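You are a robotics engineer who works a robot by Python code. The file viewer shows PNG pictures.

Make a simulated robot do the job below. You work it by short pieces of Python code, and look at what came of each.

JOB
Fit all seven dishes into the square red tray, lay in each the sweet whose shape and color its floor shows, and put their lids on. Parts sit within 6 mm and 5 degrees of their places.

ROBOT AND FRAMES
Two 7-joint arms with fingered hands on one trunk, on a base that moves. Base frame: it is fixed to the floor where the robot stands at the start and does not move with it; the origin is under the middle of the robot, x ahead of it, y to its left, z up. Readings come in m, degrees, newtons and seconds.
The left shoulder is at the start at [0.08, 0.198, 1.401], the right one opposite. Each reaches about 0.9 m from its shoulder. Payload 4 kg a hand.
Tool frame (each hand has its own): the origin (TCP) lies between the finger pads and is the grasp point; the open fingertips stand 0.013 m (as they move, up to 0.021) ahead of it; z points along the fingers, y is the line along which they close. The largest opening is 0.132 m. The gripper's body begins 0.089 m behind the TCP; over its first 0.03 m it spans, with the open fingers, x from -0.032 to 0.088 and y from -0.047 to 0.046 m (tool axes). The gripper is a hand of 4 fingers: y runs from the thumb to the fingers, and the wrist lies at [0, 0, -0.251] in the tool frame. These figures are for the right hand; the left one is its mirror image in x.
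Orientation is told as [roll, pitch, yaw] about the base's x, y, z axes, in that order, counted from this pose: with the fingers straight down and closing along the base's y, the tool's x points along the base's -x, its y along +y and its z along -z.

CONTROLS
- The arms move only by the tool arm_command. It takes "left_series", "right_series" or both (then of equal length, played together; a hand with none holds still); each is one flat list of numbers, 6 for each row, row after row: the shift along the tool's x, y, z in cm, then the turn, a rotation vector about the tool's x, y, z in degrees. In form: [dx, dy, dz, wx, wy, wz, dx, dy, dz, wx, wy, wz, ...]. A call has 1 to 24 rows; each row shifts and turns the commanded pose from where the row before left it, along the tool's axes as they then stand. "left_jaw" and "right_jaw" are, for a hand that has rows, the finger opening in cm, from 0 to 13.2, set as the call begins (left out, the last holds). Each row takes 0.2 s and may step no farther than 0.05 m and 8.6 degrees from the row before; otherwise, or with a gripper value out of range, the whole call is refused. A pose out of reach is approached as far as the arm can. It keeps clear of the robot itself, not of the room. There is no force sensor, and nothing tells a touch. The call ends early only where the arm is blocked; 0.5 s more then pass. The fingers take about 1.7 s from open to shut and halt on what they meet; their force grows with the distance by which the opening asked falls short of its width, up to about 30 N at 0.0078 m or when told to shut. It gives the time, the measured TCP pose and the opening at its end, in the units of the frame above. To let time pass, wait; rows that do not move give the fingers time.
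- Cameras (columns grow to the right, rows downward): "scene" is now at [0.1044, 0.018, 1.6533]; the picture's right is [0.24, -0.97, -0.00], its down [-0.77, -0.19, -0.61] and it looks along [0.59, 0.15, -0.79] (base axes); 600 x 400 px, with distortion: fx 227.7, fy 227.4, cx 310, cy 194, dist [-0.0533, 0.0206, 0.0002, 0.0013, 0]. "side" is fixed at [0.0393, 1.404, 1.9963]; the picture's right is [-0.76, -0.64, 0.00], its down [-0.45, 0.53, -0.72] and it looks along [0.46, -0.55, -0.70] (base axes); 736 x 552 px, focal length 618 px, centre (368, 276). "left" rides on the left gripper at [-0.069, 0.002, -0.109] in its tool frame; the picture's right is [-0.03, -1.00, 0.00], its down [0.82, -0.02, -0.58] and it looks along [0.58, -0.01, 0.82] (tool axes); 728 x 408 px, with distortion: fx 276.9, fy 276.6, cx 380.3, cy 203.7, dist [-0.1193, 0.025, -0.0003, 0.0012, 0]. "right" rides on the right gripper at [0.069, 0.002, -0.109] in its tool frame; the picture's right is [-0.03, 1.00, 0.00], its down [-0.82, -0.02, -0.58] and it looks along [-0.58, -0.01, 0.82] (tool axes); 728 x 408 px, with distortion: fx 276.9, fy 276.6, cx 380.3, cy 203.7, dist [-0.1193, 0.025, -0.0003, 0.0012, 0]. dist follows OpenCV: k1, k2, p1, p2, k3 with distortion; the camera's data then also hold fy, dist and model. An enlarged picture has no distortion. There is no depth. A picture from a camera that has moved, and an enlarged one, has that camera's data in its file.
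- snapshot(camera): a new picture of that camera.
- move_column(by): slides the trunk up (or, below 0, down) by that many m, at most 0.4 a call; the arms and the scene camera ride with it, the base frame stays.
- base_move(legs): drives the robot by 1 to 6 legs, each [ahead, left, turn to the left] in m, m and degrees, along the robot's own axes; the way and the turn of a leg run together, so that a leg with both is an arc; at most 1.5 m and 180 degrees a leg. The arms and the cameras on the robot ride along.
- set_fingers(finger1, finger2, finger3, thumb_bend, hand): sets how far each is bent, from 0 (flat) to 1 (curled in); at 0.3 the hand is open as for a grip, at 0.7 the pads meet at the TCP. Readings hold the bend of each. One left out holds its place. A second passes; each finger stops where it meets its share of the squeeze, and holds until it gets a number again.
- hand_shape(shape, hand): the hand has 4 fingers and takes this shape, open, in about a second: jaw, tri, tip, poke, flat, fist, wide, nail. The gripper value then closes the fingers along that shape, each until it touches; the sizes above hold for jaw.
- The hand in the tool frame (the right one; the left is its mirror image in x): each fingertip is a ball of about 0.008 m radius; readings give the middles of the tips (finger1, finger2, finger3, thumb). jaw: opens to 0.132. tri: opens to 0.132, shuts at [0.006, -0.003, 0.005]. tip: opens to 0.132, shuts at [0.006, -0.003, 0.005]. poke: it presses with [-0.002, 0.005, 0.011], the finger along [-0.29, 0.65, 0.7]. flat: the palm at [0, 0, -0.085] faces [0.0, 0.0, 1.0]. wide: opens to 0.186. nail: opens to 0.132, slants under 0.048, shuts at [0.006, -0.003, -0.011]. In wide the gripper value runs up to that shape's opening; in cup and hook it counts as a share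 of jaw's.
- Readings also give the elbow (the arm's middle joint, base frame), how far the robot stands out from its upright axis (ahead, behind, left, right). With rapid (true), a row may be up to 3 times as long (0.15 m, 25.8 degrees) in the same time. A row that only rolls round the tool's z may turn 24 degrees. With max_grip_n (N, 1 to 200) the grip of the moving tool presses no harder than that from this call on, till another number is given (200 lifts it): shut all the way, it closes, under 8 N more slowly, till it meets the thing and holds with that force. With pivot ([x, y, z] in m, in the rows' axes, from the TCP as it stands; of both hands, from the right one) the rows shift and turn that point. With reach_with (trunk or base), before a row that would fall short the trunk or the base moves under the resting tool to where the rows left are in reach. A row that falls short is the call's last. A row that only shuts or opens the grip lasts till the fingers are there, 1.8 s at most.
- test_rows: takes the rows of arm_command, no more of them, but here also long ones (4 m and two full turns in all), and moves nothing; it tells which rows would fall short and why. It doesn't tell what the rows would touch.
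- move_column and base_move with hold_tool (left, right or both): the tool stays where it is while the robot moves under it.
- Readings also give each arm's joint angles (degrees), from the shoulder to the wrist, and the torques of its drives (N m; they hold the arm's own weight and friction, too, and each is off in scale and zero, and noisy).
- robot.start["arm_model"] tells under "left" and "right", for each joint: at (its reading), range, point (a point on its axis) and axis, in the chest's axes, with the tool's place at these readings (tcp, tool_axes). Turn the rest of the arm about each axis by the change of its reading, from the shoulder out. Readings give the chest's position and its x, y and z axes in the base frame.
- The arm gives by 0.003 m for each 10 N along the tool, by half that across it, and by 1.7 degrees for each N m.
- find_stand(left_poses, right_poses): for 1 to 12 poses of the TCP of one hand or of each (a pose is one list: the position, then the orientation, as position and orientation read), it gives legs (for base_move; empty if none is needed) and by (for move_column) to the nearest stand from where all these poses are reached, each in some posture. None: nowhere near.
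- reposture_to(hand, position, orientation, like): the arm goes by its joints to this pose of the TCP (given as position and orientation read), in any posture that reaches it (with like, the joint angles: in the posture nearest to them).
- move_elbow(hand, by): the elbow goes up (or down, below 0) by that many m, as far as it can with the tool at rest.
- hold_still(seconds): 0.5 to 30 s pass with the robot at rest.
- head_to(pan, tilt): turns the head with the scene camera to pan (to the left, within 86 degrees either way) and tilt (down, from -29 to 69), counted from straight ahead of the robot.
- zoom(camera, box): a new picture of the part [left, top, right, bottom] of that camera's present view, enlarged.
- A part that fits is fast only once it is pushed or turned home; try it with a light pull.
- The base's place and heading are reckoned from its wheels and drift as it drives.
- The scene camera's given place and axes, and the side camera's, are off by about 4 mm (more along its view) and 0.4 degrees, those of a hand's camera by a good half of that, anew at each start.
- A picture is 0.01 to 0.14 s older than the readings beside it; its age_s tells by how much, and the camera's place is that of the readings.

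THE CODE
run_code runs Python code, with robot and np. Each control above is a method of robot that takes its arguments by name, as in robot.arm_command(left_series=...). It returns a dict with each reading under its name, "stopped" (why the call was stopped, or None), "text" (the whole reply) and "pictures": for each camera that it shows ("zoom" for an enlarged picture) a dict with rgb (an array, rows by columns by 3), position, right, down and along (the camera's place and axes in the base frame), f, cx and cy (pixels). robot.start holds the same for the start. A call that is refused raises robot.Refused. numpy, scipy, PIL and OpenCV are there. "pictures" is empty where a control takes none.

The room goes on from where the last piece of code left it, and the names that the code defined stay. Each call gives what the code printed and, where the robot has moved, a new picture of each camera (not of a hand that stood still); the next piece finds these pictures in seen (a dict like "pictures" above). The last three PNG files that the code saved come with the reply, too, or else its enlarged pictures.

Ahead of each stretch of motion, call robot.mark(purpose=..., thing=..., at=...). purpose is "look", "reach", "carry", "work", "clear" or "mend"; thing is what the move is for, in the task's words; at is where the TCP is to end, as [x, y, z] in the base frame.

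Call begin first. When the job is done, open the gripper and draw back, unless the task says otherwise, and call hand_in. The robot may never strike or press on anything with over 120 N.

Request:
begin()

```text
The code runs in /workdir/runs/start0.
time_s: 0.0
left_position: [0.3398, 0.1897, 1.0531]
left_orientation: [-0.1, 0.0, 0.0]
left_finger_gap: 0.1319
left_shape: jaw
left_bend: [0.3, 0.3, 0.3, 0.3]
left_fingertips: [[-0.0177, 0.0745, 0.0046], [0.0178, 0.0742, 0.0053], [0.0184, -0.0738, 0.005], [-0.018, -0.0741, 0.0052]]
left_joint angles: [-1.8, -62.4, 94.0, 85.2, 109.9, 159.4, -158.2]
left_joint torques: [-0.06, 1.69, 11.02, 5.22, 0.08, -0.29, 0.23]
left_elbow: [0.0466, 0.1974, 1.1974]
right_position: [0.3597, -0.1462, 1.0527]
right_orientation: [0.0, 0.1, 0.0]
right_finger_gap: 0.1317
right_shape: jaw
right_bend: [0.3, 0.3, 0.3, 0.3]
right_fingertips: [[0.0178, 0.0735, 0.0041], [-0.0178, 0.0738, 0.0056], [-0.0178, -0.0731, 0.0057], [0.0182, -0.0743, 0.0048]]
right_joint angles: [-10.4, -53.9, 92.5, 79.5, 105.8, 163.9, 26.2]
right_joint torques: [-0.54, 3.02, 11.48, 4.82, -0.05, -0.11, 0.01]
right_elbow: [0.0765, -0.1944, 1.1917]
trunk travel left (down, up): [-0.81, 0.03]
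robot x, y, heading: [-0.0007, 0.0014, -0.5]
stands out: [0.434, 0.275, 0.275, 0.284]
chest position: [0.0008, -0.0004, 1.4001]
chest axes: [[1.0, 0.0, -0.0007], [0.0, 1.0, -0.0001], [0.0007, 0.0001, 1.0]]
head pan, tilt: [13.8, 52.4]
at 0 s; pictures: scene, right, left, side
```

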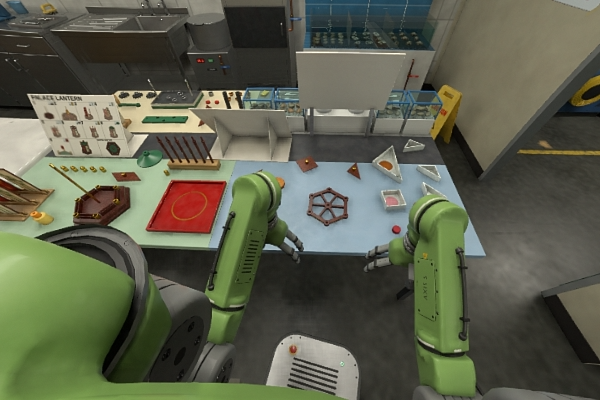

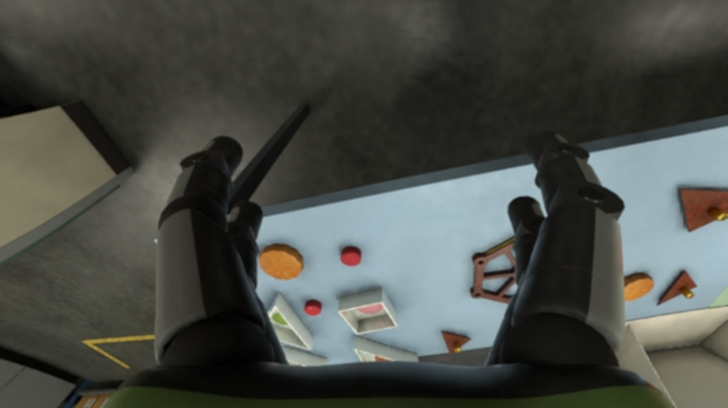

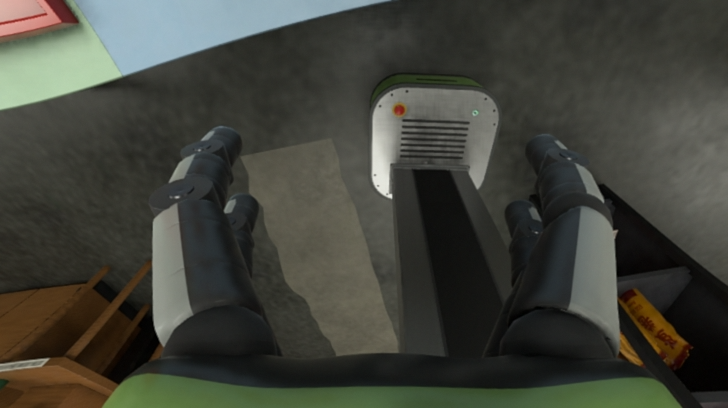

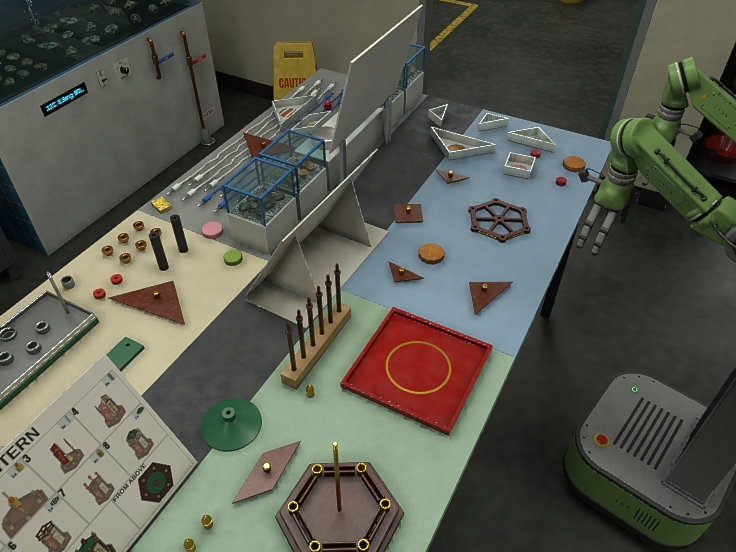

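```python
import os, json
from PIL import Image
print(robot.start.keys())
for k,v in robot.start['pictures'].items():
    print(k, {a:(b if a!='rgb' else b.shape) for a,b in v.items()})
def Z(cam, box, name=None):
    r = robot.zoom(camera=cam, box=box)
    p = r['pictures']['zoom']
    if name: Image.fromarray(p['rgb']).save(name)
    return p
z1=Z('side',[400,90,620,255],'z1.png')
z2=Z('side',[140,70,380,290],'z2.png')
z3=Z('side',[320,220,560,440],'z3.png')
print({a:(b if a!='rgb' else b.shape) for a,b in z1.items()})
print(robot.start['arm_model'])
```

```text
dict_keys(['stopped', 'text', 'time_s', 'left_position', 'left_orientation', 'left_finger_gap', 'left_shape', 'left_bend', 'left_fingertips', 'left_joint angles', 'left_joint torques', 'left_elbow', 'right_position', 'right_orientation', 'right_finger_gap', 'right_shape', 'right_bend', 'right_fingertips', 'right_joint angles', 'right_joint torques', 'right_elbow', 'trunk travel left (down, up)', 'robot x, y, heading', 'stands out', 'chest position', 'chest axes', 'head pan, tilt', 'pictures', 'arm_model'])
scene {'position': array([0.1044, 0.018 , 1.6533]), 'right': array([ 2.383e-01, -9.712e-01, -1.000e-04]), 'down': array([-0.7703, -0.1889, -0.609 ]), 'along': array([ 0.5915,  0.1452, -0.7932]), 'f': 227.7, 'cx': 310.0, 'cy': 194.0, 'fy': 227.4, 'dist': array([-0.0533,  0.0206,  0.0002,  0.0013,  0.    ]), 'model': 'radial', 'age_s': 0.03, 'rgb': (400, 600, 3)}
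right {'position': array([ 0.2903, -0.1428,  1.162 ]), 'right': array([0.0243, 0.9997, 0.0012]), 'down': array([ 0.8157, -0.0205,  0.5781]), 'along': array([ 0.5779, -0.0131, -0.8159]), 'f': 276.9, 'cx': 380.3, 'cy': 203.7, 'fy': 276.6, 'dist': array([-0.1193,  0.025 , -0.0003,  0.0012,  0.    ]), 'model': 'radial', 'age_s': 0.036, 'rgb': (408, 728, 3)}
left {'position': array([0.4075, 0.1918, 1.1615]), 'right': array([ 0.0236, -0.9998,  0.0011]), 'down': array([-0.8153, -0.0186,  0.5786]), 'along': array([-0.5784, -0.0146, -0.8156]), 'f': 276.9, 'cx': 380.3, 'cy': 203.7, 'fy': 276.6, 'dist': array([-0.1193,  0.025 , -0.0003,  0.0012,  0.    ]), 'model': 'radial', 'age_s': 0.027, 'rgb': (408, 728, 3)}
side {'position': array([0.0393, 1.404 , 1.9963]), 'right': array([-0.7644, -0.6448,  0.    ]), 'down': array([-0.4506,  0.5342, -0.7153]), 'along': array([ 0.4612, -0.5467, -0.6988]), 'f': 618.1, 'cx': 368.0, 'cy': 276.0, 'age_s': 0.028, 'rgb': (552, 736, 3)}
{'position': array([0.0393, 1.404 , 1.9963]), 'right': array([-0.7644, -0.6448,  0.    ]), 'down': array([-0.4506,  0.5342, -0.7153]), 'along': array([ 0.4612, -0.5467, -0.6988]), 'f': 2067.7, 'cx': -107.1, 'cy': 622.3, 'age_s': 0.028, 'rgb': (552, 736, 3)}
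{'left': {'at': [-1.84, -62.37, 94.01, 85.23, 109.94, 159.44, -158.21], 'range': [[-107.0, 107.0], [-66.0, 124.0], [-26.0, 95.0], [2.0, 147.0], [-164.0, 164.0], [-164.0, 164.0], [-172.0, 172.0]], 'point': [[0.0789, 0.1974, 0.1003], [0.079, 0.1974, 0.0002], [-0.0697, 0.2022, -0.0778], [0.0491, 0.1984, -0.2018], [0.1525, 0.1951, -0.1897], [0.3374, 0.1891, -0.0958], [0.3374, 0.1891, -0.1658]], 'axis': [[-0.0007, -0.0001, 1.0], [-0.0322, -0.9995, -0.0001], [-0.0322, -0.9995, -0.0001], [-0.0322, -0.9995, -0.0001], [-0.8912, 0.0287, -0.4527], [-0.8046, 0.3213, 0.4994], [-0.0009, 0.0, 1.0]], 'slides': [False, False, False, False, False, False, False], 'tcp': [0.3376, 0.1891, -0.3471], 'tool_axes': [[-1.0, -0.0003, -0.0009], [-0.0003, 1.0, 0.0], [0.0009, 0.0, -1.0]]}, 'right': {'at': [-10.36, -53.87, 92.46, 79.45, 105.82, 163.86, 26.18], 'range': [[-107.0, 107.0], [-66.0, 124.0], [-26.0, 95.0], [2.0, 147.0], [-164.0, 164.0], [-164.0, 164.0], [-172.0, 172.0]], 'point': [[0.0789, -0.1976, 0.1002], [0.079, -0.1976, 0.0002], [-0.0544, -0.222, -0.0989], [0.0765, -0.1981, -0.2076], [0.1779, -0.1795, -0.1935], [0.3579, -0.1466, -0.0958], [0.358, -0.1466, -0.1658]], 'axis': [[0.0007, 0.0001, -1.0], [0.1799, -0.9837, 0.0001], [0.1799, -0.9837, 0.0001], [0.1799, -0.9837, 0.0001], [0.8679, 0.1587, 0.4708], [0.7774, 0.3821, -0.4996], [0.0008, 0.0, -1.0]], 'slides': [False, False, False, False, False, False, False], 'tcp': [0.3581, -0.1466, -0.3471], 'tool_axes': [[-1.0, 0.0, -0.0007], [0.0, 1.0, 0.0], [0.0008, 0.0, -1.0]]}}
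at 0 s; pictures: z1.png, z2.png, z3.png
```

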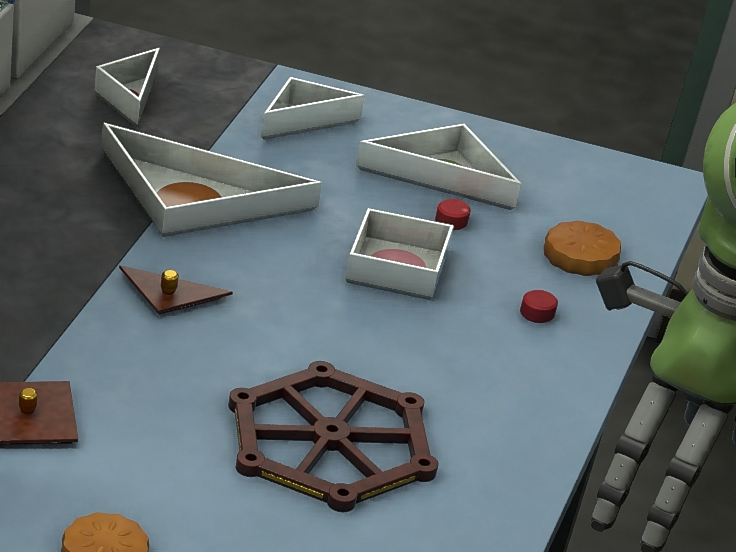

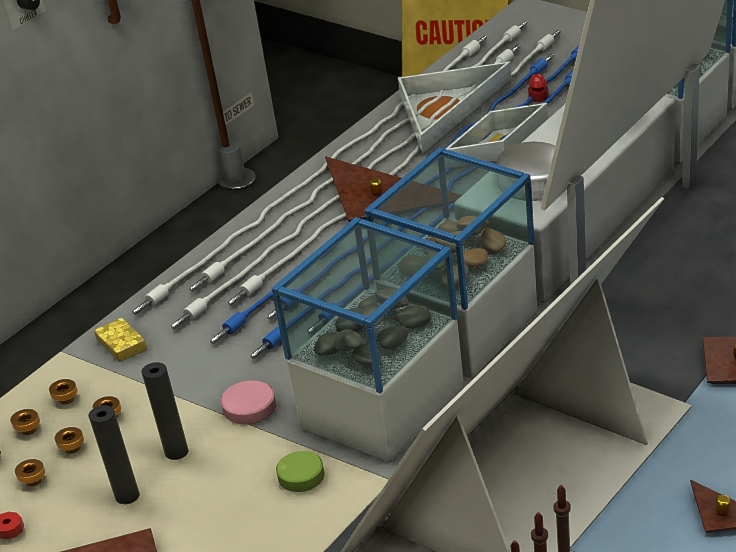

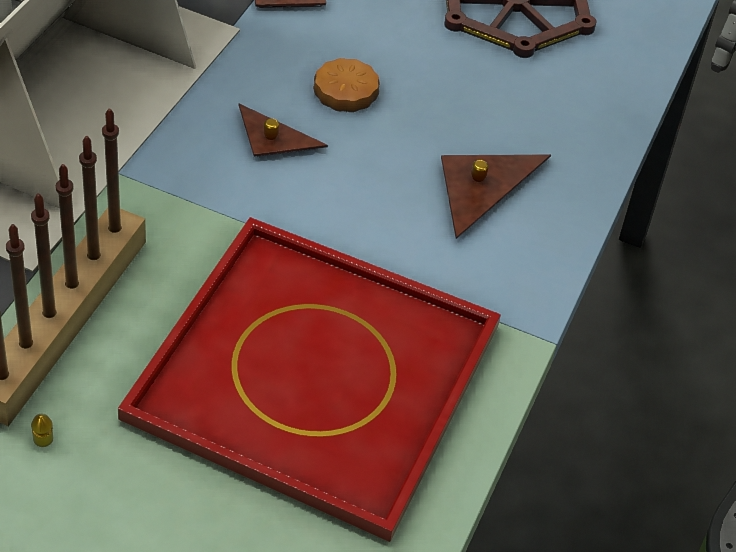

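```python
z1=Z('side',[0,170,260,365],'z1.png')
z2=Z('side',[180,380,410,552],'z2.png')
z3=Z('side',[230,70,360,170],'z3.png')
```

```text
at 0 s; pictures: z1.png, z2.png, z3.png
```

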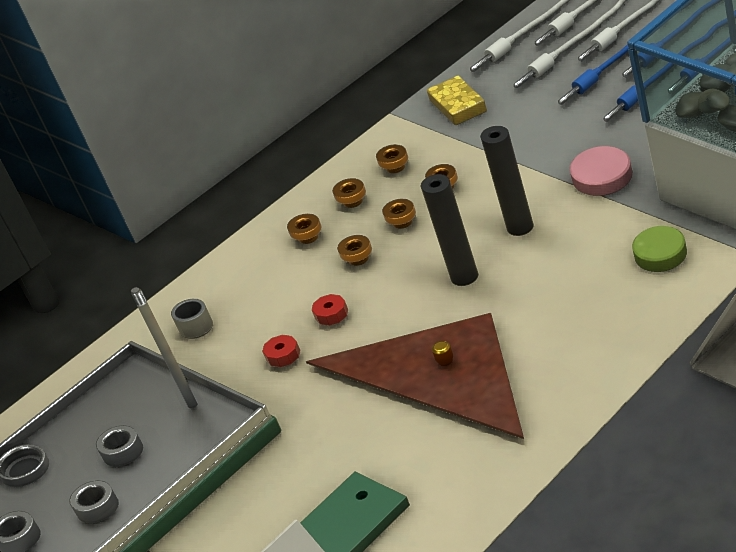

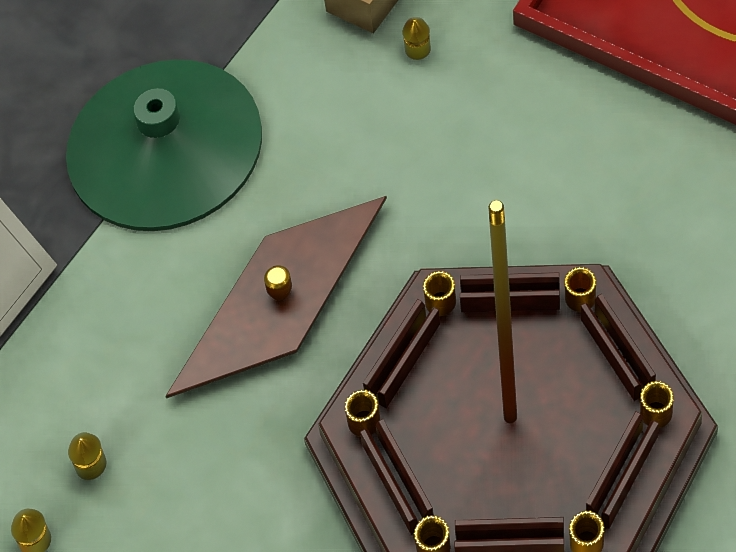

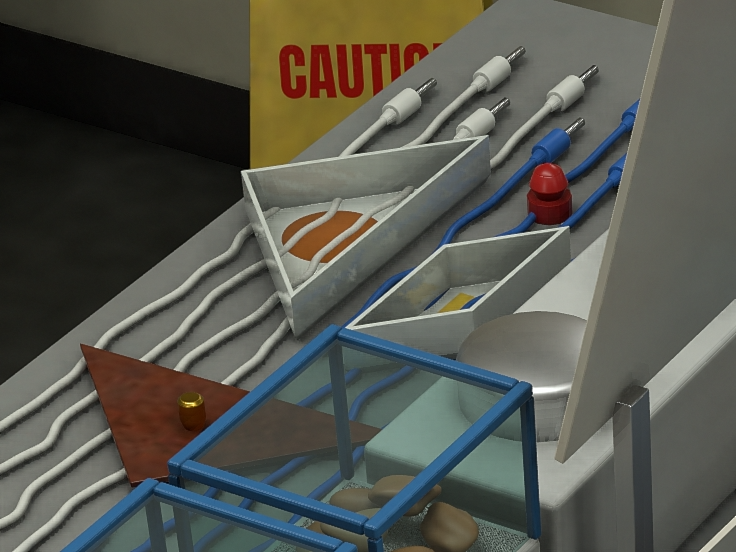

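```python
z1=Z('scene',[280,120,480,255],'z1.png')
z2=Z('scene',[100,60,300,195],'z2.png')
z3=Z('scene',[0,120,240,280],'z3.png')
```

```text
at 0 s; pictures: z1.png, z2.png, z3.png
```

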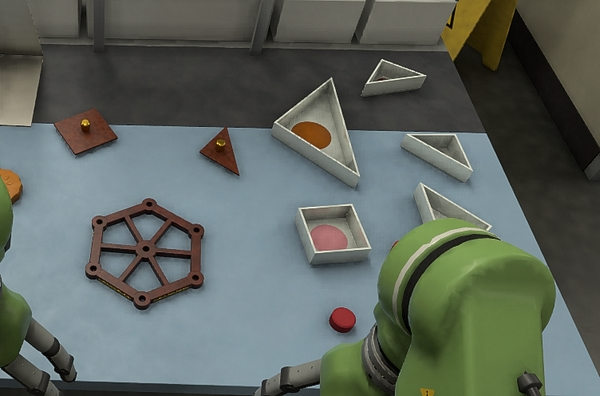

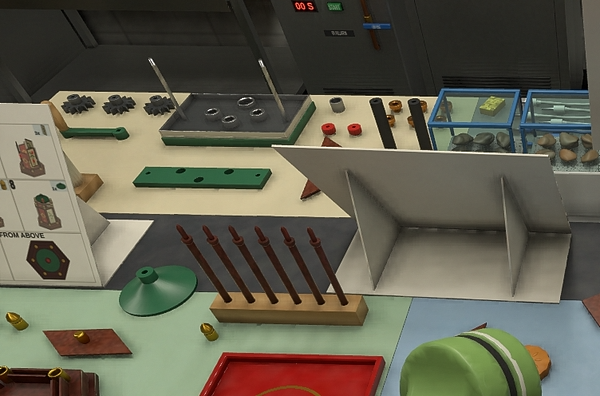

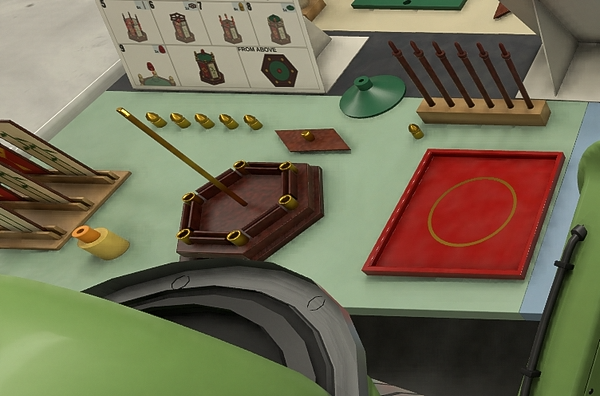

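```python
import cv2
np.set_printoptions(precision=4, suppress=True, linewidth=160)
def ray(p,u,v):
    f=p['f']; fy=p.get('fy',f)
    if 'dist' in p and p['dist'] is not None:
        K=np.array([[f,0,p['cx']],[0,fy,p['cy']],[0,0,1]])
        x,y=cv2.undistortPointsIter(np.array([[[u,v]]],float),K,np.array(p['dist'],float),None,None,(3,50,1e-9))[0,0]
    else:
        x,y=(u-p['cx'])/f,(v-p['cy'])/fy
    d=x*np.array(p['right'])+y*np.array(p['down'])+np.array(p['along'])
    return np.array(p['position']),d/np.linalg.norm(d)
def hit(p,u,v,z):
    o,d=ray(p,u,v); return o+d*(z-o[2])/d[2]
def proj(p,X):
    X=np.atleast_2d(X)-np.array(p['position'])
    c=np.stack([X@p['right'],X@p['down'],X@p['along']],1)
    x=c[:,0]/c[:,2]; y=c[:,1]/c[:,2]
    f=p['f']; fy=p.get('fy',f)
    if 'dist' in p and p['dist'] is not None:
        k1,k2,p1,p2,k3=p['dist']; r2=x*x+y*y; s=1+k1*r2+k2*r2**2+k3*r2**3
        x,y=x*s+2*p1*x*y+p2*(r2+2*x*x), y*s+p1*(r2+2*y*y)+2*p2*x*y
    return np.stack([f*x+p['cx'],fy*y+p['cy']],1)
def tri(*obs):
    A=np.zeros((3,3));b=np.zeros(3);R=[]
    for p,u,v in obs:
        o,d=ray(p,u,v);M=np.eye(3)-np.outer(d,d);A+=M;b+=M@o;R.append((o,M))
    X=np.linalg.solve(A,b)
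    return X,[round(float(np.linalg.norm(M@(X-o))),4) for o,M in R]
S0=robot.start['pictures']['side']; C0=robot.start['pictures']['scene']
sa=Z('side',[400,90,620,255]); sb=Z('side',[320,220,560,440]); 
ca=Z('scene',[280,120,480,255]); cb=Z('scene',[0,120,240,280])
print('blue corner',tri((sa,277,65),(ca,486,133)))
print('green/blue front',tri((sb,556,345),(cb,519,312)))
print('tray corners',tri((sb,250,218),(cb,564,152)),tri((sb,500,315),(cb,524,276)),tri((sb,391,531),(cb,362,270)),tri((sb,118,409),(cb,428,149)))
print('large dish',tri((sa,104,124),(ca,331,77)),tri((sa,320,182),(ca,358,177)),tri((sa,164,208),(ca,273,123)))
print('sq',tri((sa,369,210),(ca,352,205)),tri((sa,452,225),(ca,371,248)),tri((sa,437,271),(ca,309,252)),tri((sa,348,254),(ca,298,208)))
```

```text
blue corner (array([ 1.0507, -0.4535,  0.8393]), [0.003, 0.003])
green/blue front (array([0.3623, 0.4863, 0.841 ]), [0.0024, 0.0024])
tray corners (array([0.6735, 0.5575, 0.8595]), [0.0028, 0.0028]) (array([0.4165, 0.5013, 0.8563]), [0.0021, 0.0021]) (array([0.3613, 0.7615, 0.8606]), [0.0023, 0.0023]) (array([0.6183, 0.8157, 0.86  ]), [0.0023, 0.0023])
large dish (array([ 1.09  , -0.1775,  0.8762]), [0.0033, 0.0033]) (array([ 0.8599, -0.2255,  0.8753]), [0.0013, 0.0013]) (array([ 0.9503, -0.0858,  0.876 ]), [0.0007, 0.0007])
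sq (array([ 0.799 , -0.2166,  0.8739]), [0.0024, 0.0024]) (array([ 0.723 , -0.2436,  0.8749]), [0.002, 0.002]) (array([ 0.6902, -0.1551,  0.8819]), [0.001, 0.001]) (array([ 0.7741, -0.1368,  0.8742]), [0.0016, 0.0016])
at 0 s; pictures: 012_zoom.png, 013_zoom.png, 014_zoom.png
```

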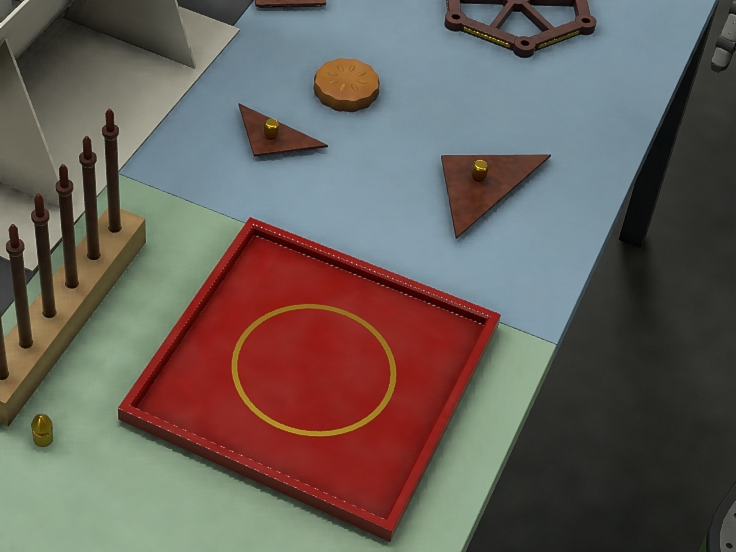

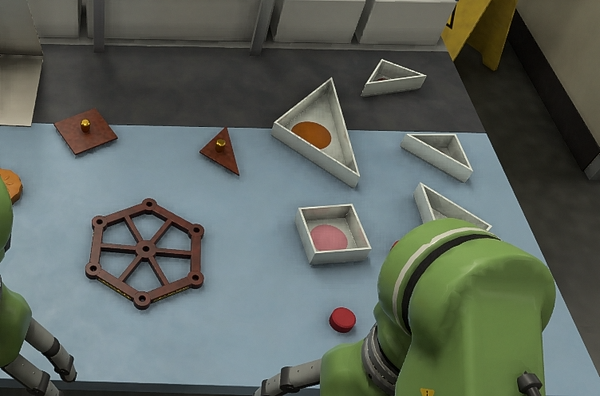

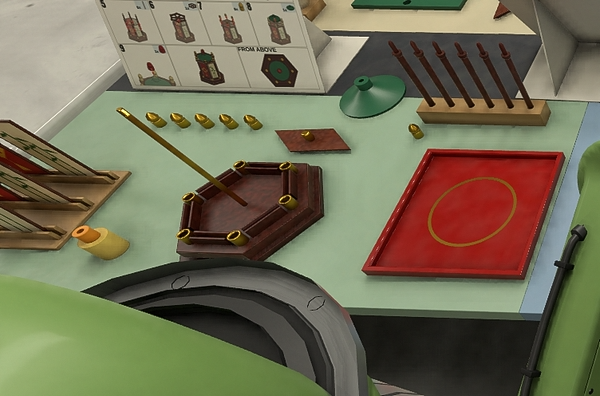

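```python
from PIL import ImageDraw
def ortho(p,x0,x1,y0,y1,z,res,grid=0.1,name=None,rot=0,ctr=None):
    # picture: up = +x, left = +y
    W=int((y1-y0)/res);H=int((x1-x0)/res)
    yy,xx=np.meshgrid(y1-(np.arange(W)+.5)*res,x1-(np.arange(H)+.5)*res)
    P=np.stack([xx.ravel(),yy.ravel(),np.full(xx.size,z)],1)
    uv=proj(p,P).astype(np.float32)
    bad=((P-p['position'])@p['along'])<0.05
    uv[bad]=-10
    im=cv2.remap(p['rgb'],uv[:,0].reshape(H,W),uv[:,1].reshape(H,W),cv2.INTER_CUBIC)
    I=Image.fromarray(im);d=ImageDraw.Draw(I)
    if grid:
        for x in np.arange(np.ceil(x0/grid)*grid,x1,grid):
            v=(x1-x)/res; d.line([(0,v),(8,v)],fill='yellow'); d.text((10,v-5),'%.2f'%x,fill='yellow')
            for y in np.arange(np.ceil(y0/grid)*grid,y1,grid):
                u=(y1-y)/res; d.line([(u-2,v),(u+2,v)],fill='cyan');d.line([(u,v-2),(u,v+2)],fill='cyan')
        for y in np.arange(np.ceil(y0/grid)*grid,y1,grid):
            u=(y1-y)/res; d.text((u-12,2),'%.2f'%y,fill='yellow')
    if name: I.save(name)
    return I
ortho(S0,0.1,2.2,-0.9,1.6,0.84,0.0025,0.2,'o1.png')
ortho(S0,-0.8,3.6,-2.6,1.8,0.0,0.005,0.4,'o2.png')
ortho(C0,-0.8,3.6,-2.6,2.8,0.0,0.005,0.4,'o3.png');
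```

```text
at 0 s; pictures: o1.png, o2.png, o3.png
```

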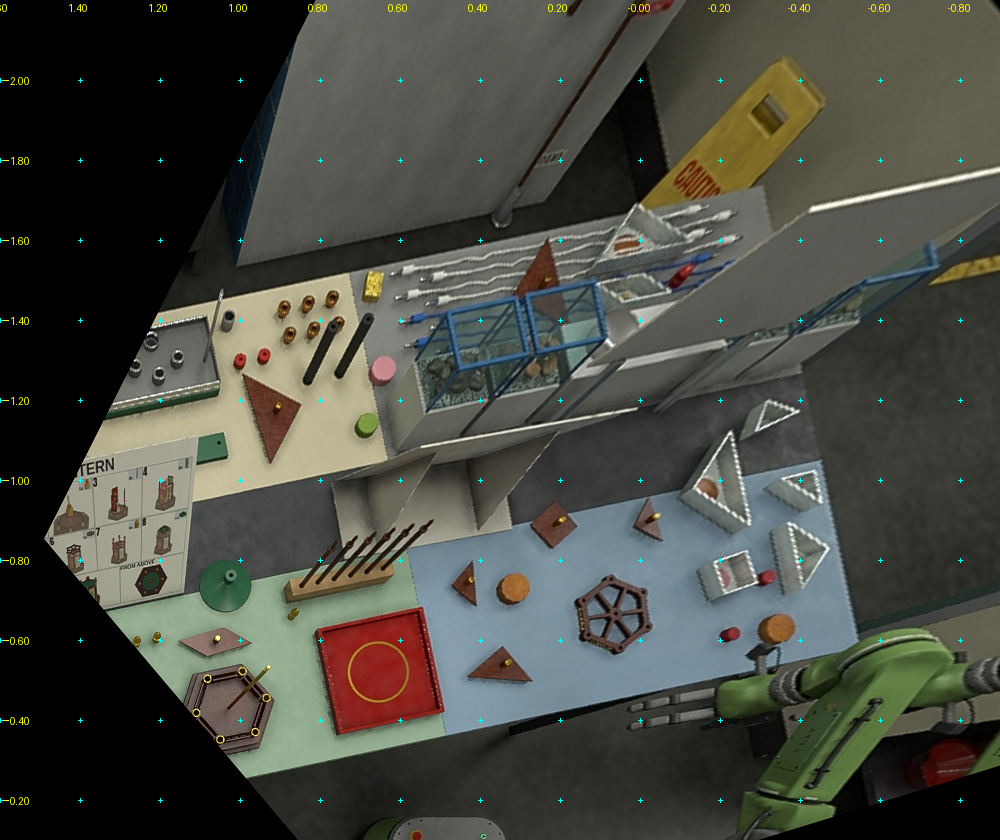

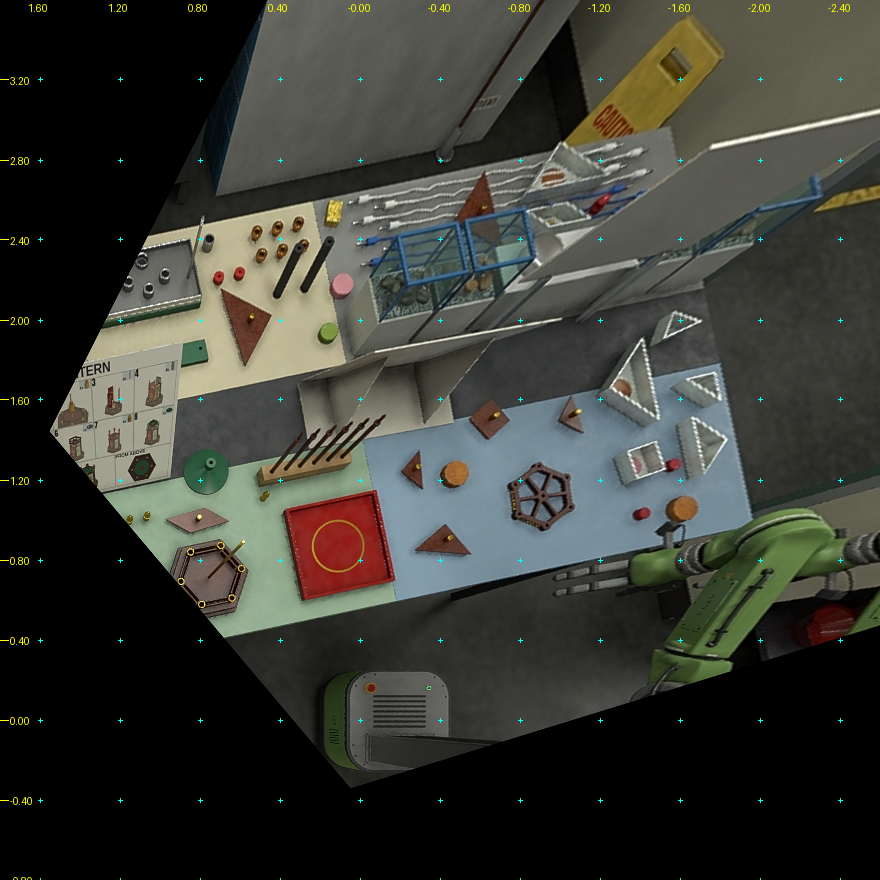

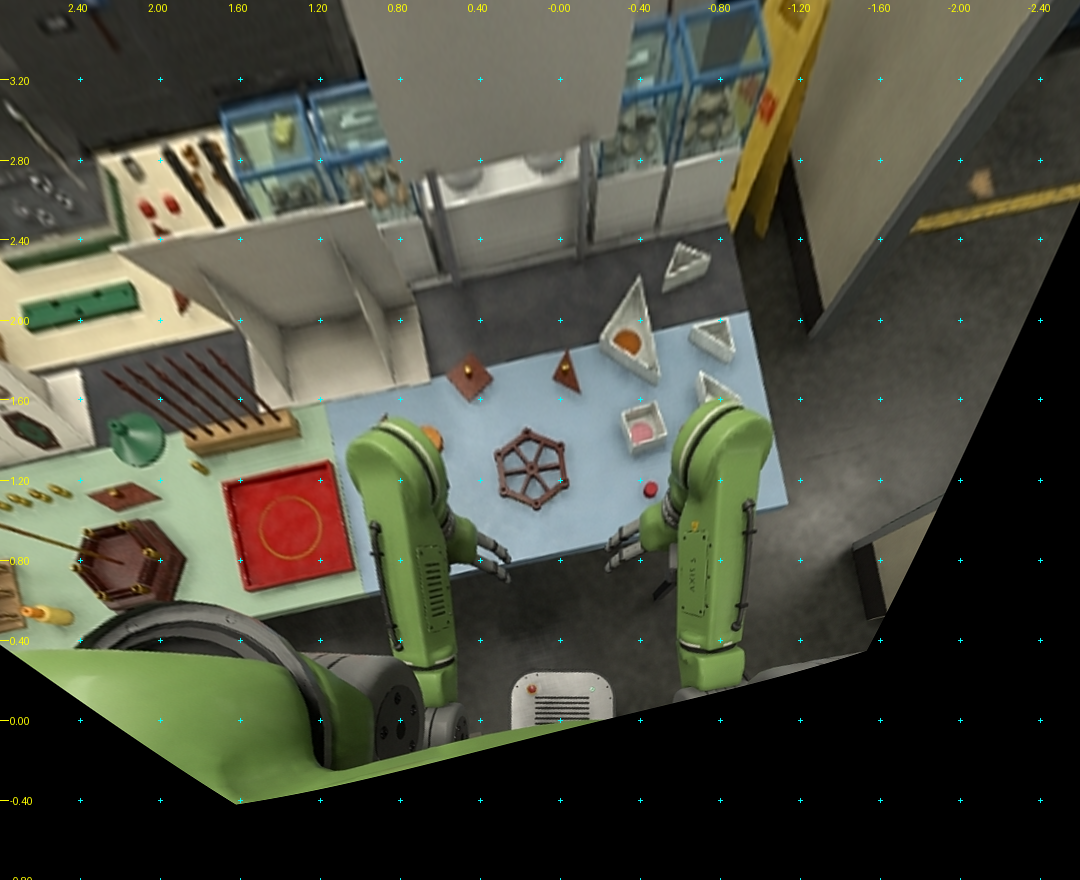

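```python
def zoom_at(cam,X,half,base=None):
    p=base if base is not None else (S0 if cam=='side' else cur[cam])
    u,v=proj(p,X)[0]
    H,W=p['rgb'].shape[:2]
    hw=half; hh=half*H/W
    u=min(max(u,hw),W-hw); v=min(max(v,hh),H-hh)
    return Z(cam,[float(u-hw),float(v-hh),float(u+hw),float(v+hh)])
cur=dict(robot.start['pictures'])
tz=zoom_at('side',[0.517,0.659,0.85],90)
Image.fromarray(tz['rgb']).resize((1472,1104),Image.LANCZOS).save('a.png')
t2=zoom_at('side',[0.97,-0.17,0.86],61)
Image.fromarray(t2['rgb']).resize((1472,1104),Image.LANCZOS).save('b.png')
t3=zoom_at('side',[0.76,-0.3,0.86],61)
Image.fromarray(t3['rgb']).resize((1472,1104),Image.LANCZOS).save('c.png')
```

```text
at 0 s; pictures: a.png, b.png, c.png
```

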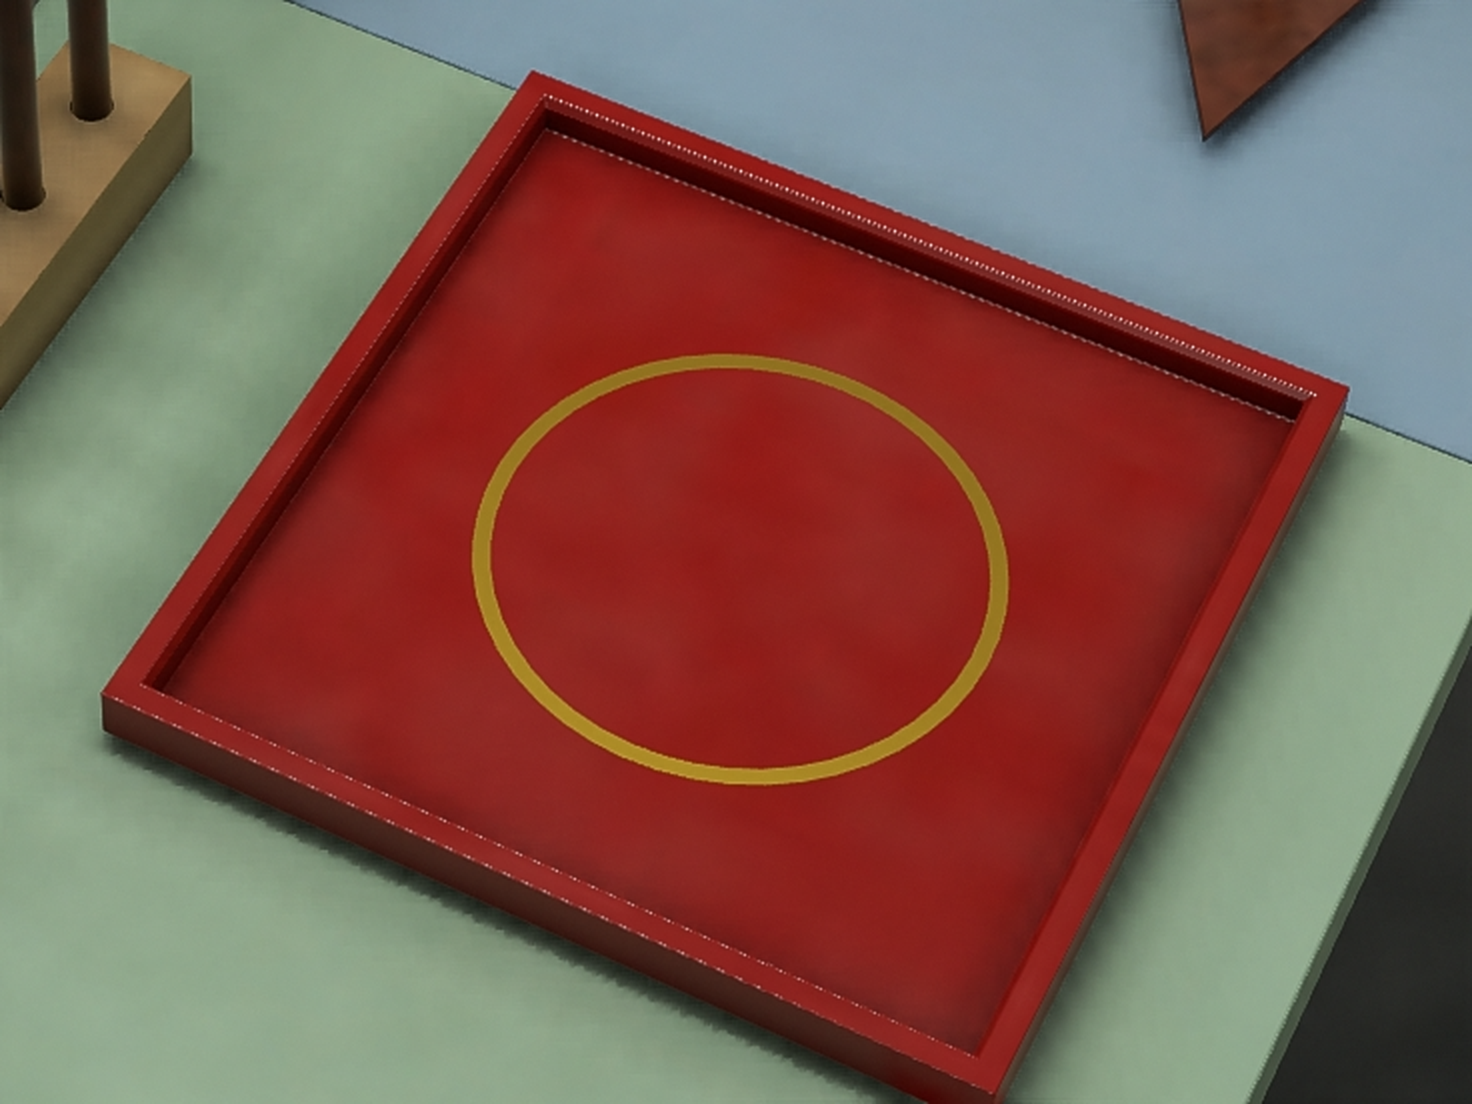

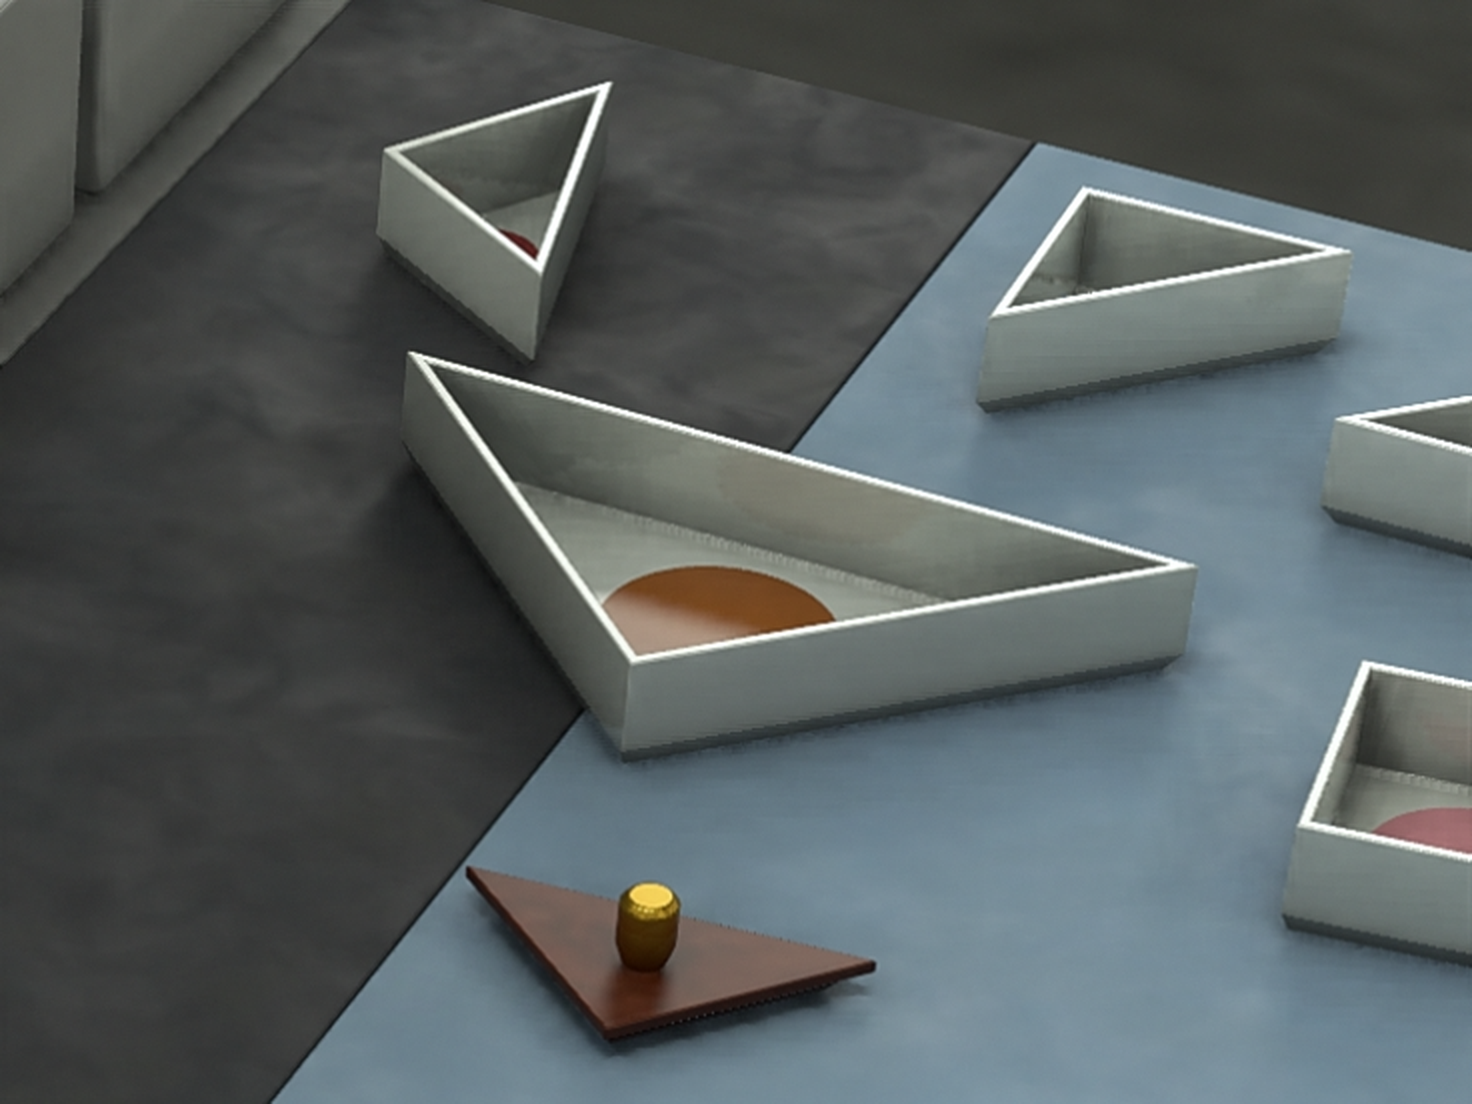

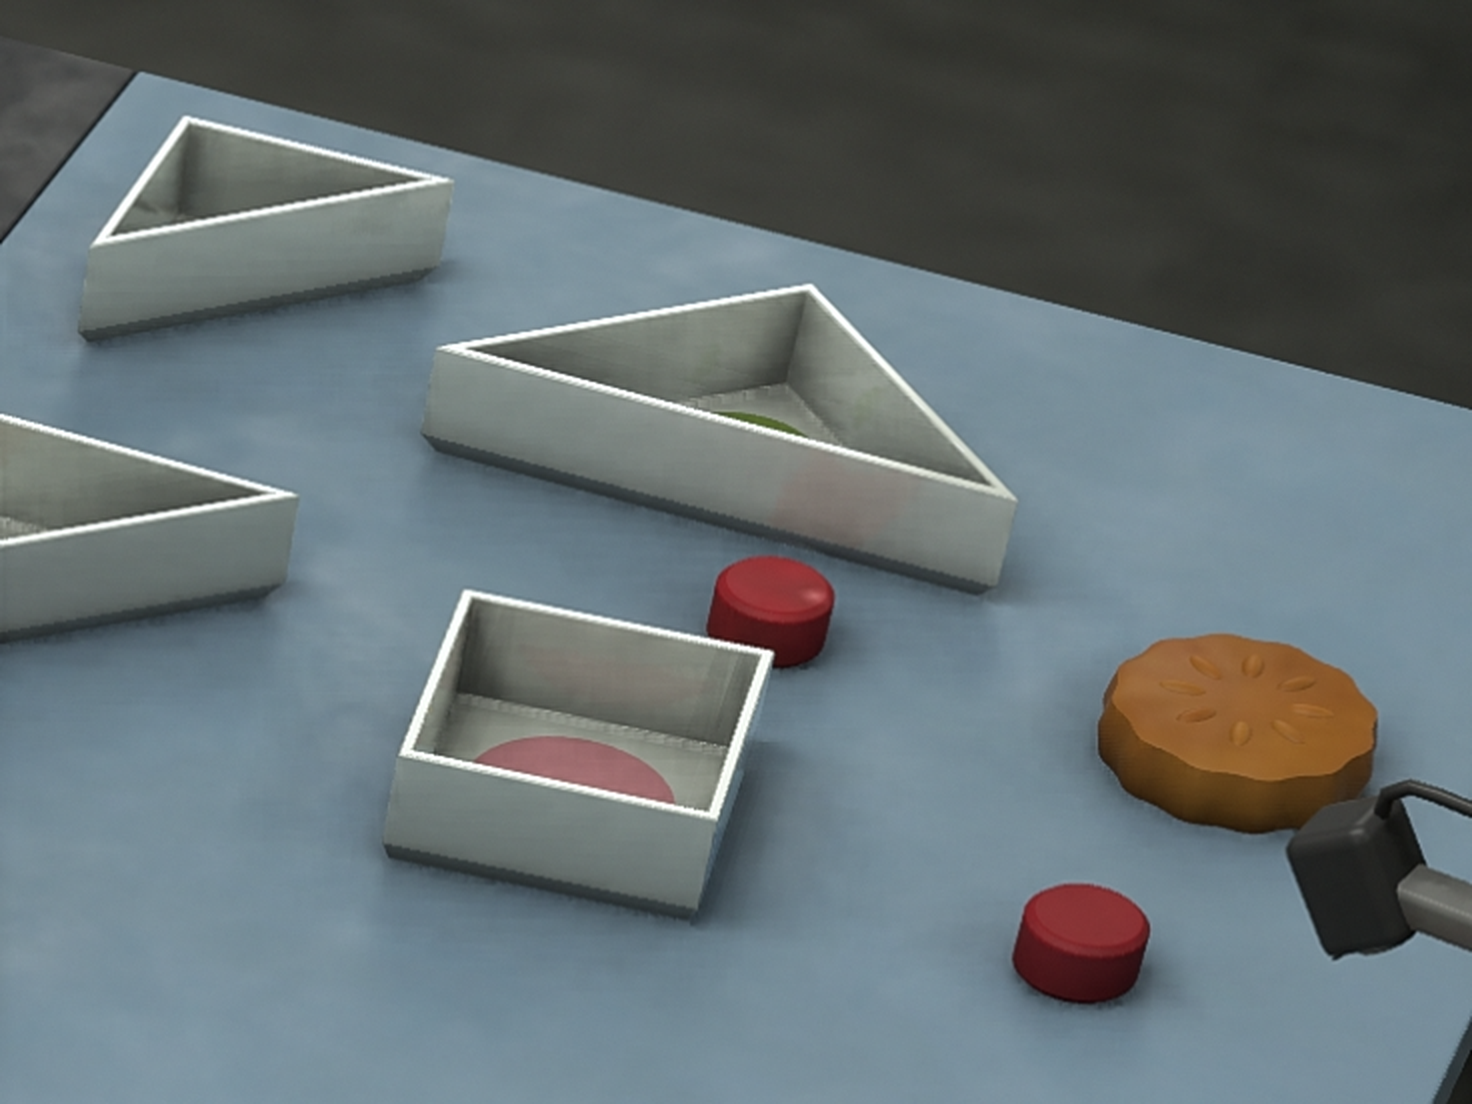

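```python
ZT=0.84
def h2(p,u,v,z): return hit(p,u/2-.25,v/2-.25,z)
def height(p,top,bot,zb=ZT):
    B=h2(p,*bot,zb); o,d=ray(p,top[0]/2-.25,top[1]/2-.25)
    t=((B-o)[:2]@d[:2])/(d[:2]@d[:2]); return (o+t*d)[2]-zb
print('tray h',height(tz,(102,693),(103,730)))
print('dish h',height(t2,(633,660),(625,760)),height(t2,(633,660),(622,750)),height(t3,(716,819),(695,920)))
def poly(p,pts,z):
    P=np.array([h2(p,u,v,z) for u,v in pts]); 
    print(P[:,:2].round(4).tolist(),'len',np.linalg.norm(np.roll(P,-1,0)-P,axis=1).round(4),'ang',[round(np.degrees(np.arctan2(d[1],d[0])),1) for d in np.roll(P,-1,0)-P]); return P
To=poly(tz,[(533,70),(1349,387),(997,1095),(102,693)],0.858)
Tc=poly(tz,[(545,96),(1316,394),(981,1060),(140,684)],0.858)
Ti=poly(tz,[(548,129),(1295,420)],0.844)
zr=0.876
LA=poly(t2,[(409,351),(1197,567),(633,661)],zr)
LAi=poly(t2,[(425,361),(1165,565),(638,655)],zr)
S1=poly(t2,[(612,82),(541,273),(384,150)],zr)
S2=poly(t2,[(989,317),(1351,251),(1084,187)],zr)
M=poly(t3,[(436,348),(1017,499),(811,284)],zr)
Q=poly(t3,[(465,590),(774,652),(716,820),(401,755)],zr)
print('red',poly(t3,[(1021,918),(1149,922)],0.857),height(t3,(1084,953),(1078,1000)))
print('moon',poly(t3,[(1102,712),(1378,712)],0.856),height(t3,(1258,786),(1250,831)))
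print('lid',poly(t2,[(466,866),(876,962),(607,1031)],0.848),'knob',poly(t2,[(617,912),(680,915)],0.865),height(t2,(650,895),(643,953),0.848))
```

```text
tray h 0.01717403509331794
dish h 0.032008452508525465 0.028958649921020263 0.03191830637985016
[[0.6722, 0.5564], [0.4141, 0.502], [0.3586, 0.7599], [0.6177, 0.8146]] len [0.2638 0.2638 0.2648 0.2639] ang [np.float64(-168.1), np.float64(102.2), np.float64(11.9), np.float64(-78.1)]
[[0.6627, 0.5625], [0.42, 0.5104], [0.3676, 0.7541], [0.6118, 0.8056]] len [0.2482 0.2492 0.2495 0.2484] ang [np.float64(-167.9), np.float64(102.1), np.float64(11.9), np.float64(-78.2)]
[[0.6611, 0.5623], [0.4241, 0.5117]] len [0.2423 0.2423] ang [np.float64(-167.9), np.float64(12.1)]
[[1.0884, -0.1757], [0.8563, -0.2238], [0.9482, -0.0854]] len [0.237  0.1661 0.1668] ang [np.float64(-168.3), np.float64(56.4), np.float64(-32.8)]
[[1.0817, -0.1742], [0.8636, -0.219], [0.9488, -0.0887]] len [0.2227 0.1557 0.158 ] ang [np.float64(-168.4), np.float64(56.8), np.float64(-32.8)]
[[1.1323, -0.3397], [1.0845, -0.2352], [1.1609, -0.2629]] len [0.1149 0.0812 0.0819] ang [np.float64(114.6), np.float64(-19.9), np.float64(-110.4)]
[[0.9719, -0.2983], [0.9115, -0.3974], [0.9906, -0.3784]] len [0.116  0.0813 0.0823] ang [np.float64(-121.4), np.float64(13.5), np.float64(103.1)]
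[[0.8671, -0.3145], [0.7045, -0.3497], [0.8032, -0.4133]] len [0.1664 0.1174 0.1177] ang [np.float64(-167.8), np.float64(-32.8), np.float64(57.1)]
[[0.7971, -0.2128], [0.7184, -0.2401], [0.6913, -0.1612], [0.7694, -0.134]] len [0.0833 0.0835 0.0827 0.0835] ang [np.float64(-160.9), np.float64(109.0), np.float64(19.2), np.float64(-70.7)]
[[0.6196, -0.1998], [0.5933, -0.2196]] len [0.033 0.033] ang [np.float64(-142.9), np.float64(37.1)]
red [[ 0.6196 -0.1998  0.857 ]
 [ 0.5933 -0.2196  0.857 ]] 0.014511820233602868
[[0.6486, -0.3008], [0.5918, -0.3488]] len [0.0744 0.0744] ang [np.float64(-139.9), np.float64(40.1)]
moon [[ 0.6486 -0.3008  0.856 ]
 [ 0.5918 -0.3488  0.856 ]] 0.01411375242034929
[[0.9485, -0.0123], [0.8402, -0.0462], [0.8767, 0.0249]] len [0.1135 0.0799 0.0809] ang [np.float64(-162.7), np.float64(62.8), np.float64(-27.4)]
[[0.8926, 0.0002], [0.8792, -0.0093]] len [0.0164 0.0164] ang [np.float64(-144.6), np.float64(35.4)]
lid [[ 0.9485 -0.0123  0.848 ]
 [ 0.8402 -0.0462  0.848 ]
 [ 0.8767  0.0249  0.848 ]] knob [[ 0.8926  0.0002  0.865 ]
 [ 0.8792 -0.0093  0.865 ]] 0.018379653103052784
at 0 s; pictures: none, as the robot has not moved
```

```python
from scipy.spatial.transform import Rotation as Rot
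from scipy.optimize import least_squares, minimize
AM=robot.start['arm_model']
def fk(hand,q,pts=False):
    m=AM[hand]; R=np.eye(3); t=np.zeros(3); P=[]
    for i in range(7):
        a=np.array(m['axis'][i]);a=a/np.linalg.norm(a); p=np.array(m['point'][i])
        P.append(R@p+t)
        Ri=Rot.from_rotvec(a*np.radians(q[i]-m['at'][i])).as_matrix()
        t=t+R@(p-Ri@p); R=R@Ri
    out=(R@np.array(m['tcp'])+t, R@np.array(m['tool_axes']).T)
    return out+(np.array(P),) if pts else out
R0=np.diag([-1.,1,-1])
def RPY(o): return Rot.from_euler('xyz',o,degrees=True).as_matrix()@R0
def toRPY(R): return Rot.from_matrix(R@R0.T).as_euler('xyz',degrees=True)
def ik(hand,p,R,q0=None):
    m=AM[hand]; rg=np.array(m['range']); q0=np.array(m['at'] if q0 is None else q0,float)
    q0=np.clip(q0,rg[:,0]+1,rg[:,1]-1)
    def f(q):
        a,B=fk(hand,q); return np.r_[(a-p)*100,Rot.from_matrix(B@R.T).as_rotvec()*20,(q-q0)*1e-4]
    s=least_squares(f,q0,bounds=(rg[:,0],rg[:,1]))
    return s.x,np.linalg.norm(s.fun[:6])
for z in (0.86,1.0):
  for x in (0.2,0.3,0.4,0.5,0.6,0.65,0.7):
    row=[]
    for y in (-0.4,-0.2,0,0.1):
        q,e=ik('right',np.array([x,y,z-1.4]),RPY([0,0,0])); row.append((np.round(q).astype(int).tolist(),round(e,2)))
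    print(z,x,row[1],row[2],row[0][1],row[3][1])
L0=robot.start['pictures']['left']
for zz in (0.2,0.25,0.3): print(zz,hit(L0,430,168,zz),hit(L0,430,88,zz),hit(S0,640,378,zz),hit(C0,318,336,zz))
print(hit(robot.start['pictures']['right'],305,105,0),hit(S0,547,315,0))
a=Z('side',[520,40,736,320],'a.png'); b=Z('side',[520,300,736,552],'b.png')
```

```text
0.86 0.2 ([1, -66, 44, 109, 147, 106, 56], np.float64(0.0)) ([-59, -48, 53, 90, 141, 116, 110], np.float64(0.0)) 0.0 0.0
0.86 0.3 ([1, -54, 59, 87, 143, 112, 53], np.float64(0.0)) ([-42, -36, 54, 77, 140, 118, 92], np.float64(0.0)) 0.0 0.0
0.86 0.4 ([0, -32, 57, 70, 141, 116, 51], np.float64(0.0)) ([-32, -18, 50, 63, 141, 117, 82], np.float64(0.0)) 0.0 0.0
0.86 0.5 ([0, -8, 48, 53, 142, 114, 52], np.float64(0.0)) ([-25, 5, 39, 47, 144, 112, 79], np.float64(0.0)) 0.0 0.0
0.86 0.6 ([0, 23, 27, 36, 147, 104, 57], np.float64(0.0)) ([-21, 40, 13, 28, 151, 97, 81], np.float64(0.0)) 0.0 1.27
0.86 0.65 ([0, 49, 3, 24, 153, 91, 63], np.float64(0.0)) ([-19, 64, -12, 19, 157, 80, 86], np.float64(1.52)) 1.62 3.96
0.86 0.7 ([0, 64, -12, 19, 158, 77, 68], np.float64(2.55)) ([-18, 64, -12, 19, 160, 73, 87], np.float64(4.45)) 4.54 6.8
1.0 0.2 ([1, -66, 47, 132, 118, 151, 26], np.float64(0.0)) ([-59, -51, 65, 104, 106, 164, 74], np.float64(0.0)) 0.0 0.0
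1.0 0.3 ([1, -61, 74, 100, 118, 150, 27], np.float64(0.0)) ([-42, -38, 68, 89, 106, 164, 58], np.float64(0.0)) 0.0 0.0
1.0 0.4 ([0, -39, 77, 76, 117, 151, 27], np.float64(0.0)) ([-32, -20, 65, 71, 112, 157, 54], np.float64(0.0)) 0.0 0.0
1.0 0.5 ([0, -11, 66, 58, 120, 148, 30], np.float64(0.0)) ([-25, 3, 54, 55, 121, 147, 56], np.float64(0.0)) 0.0 0.0
1.0 0.6 ([0, 18, 45, 43, 129, 136, 39], np.float64(0.0)) ([-21, 30, 34, 39, 133, 130, 64], np.float64(0.0)) 0.0 0.0
1.0 0.65 ([0, 35, 31, 35, 135, 126, 45], np.float64(0.0)) ([-19, 50, 16, 29, 141, 117, 70], np.float64(0.0)) 0.0 0.88
1.0 0.7 ([0, 61, 5, 24, 144, 110, 54], np.float64(0.0)) ([-18, 77, -12, 19, 151, 97, 78], np.float64(1.37)) 1.46 3.68
0.2 [-0.0982 -0.0161  0.2   ] [0.2043 0.0198 0.2   ] [ 0.1503 -0.2284  0.2   ] [0.2401 0.0068 0.2   ]
0.25 [-0.0719 -0.0053  0.25  ] [0.2149 0.0287 0.25  ] [ 0.1472 -0.1829  0.25  ] [0.2354 0.0072 0.25  ]
0.3 [-0.0456  0.0055  0.3   ] [0.2255 0.0377 0.3   ] [ 0.1441 -0.1375  0.3   ] [0.2307 0.0076 0.3   ]
[ 0.5987 -0.4646  0.    ] [ 0.6066 -0.4737  0.    ]
at 0 s; pictures: a.png, b.png
```

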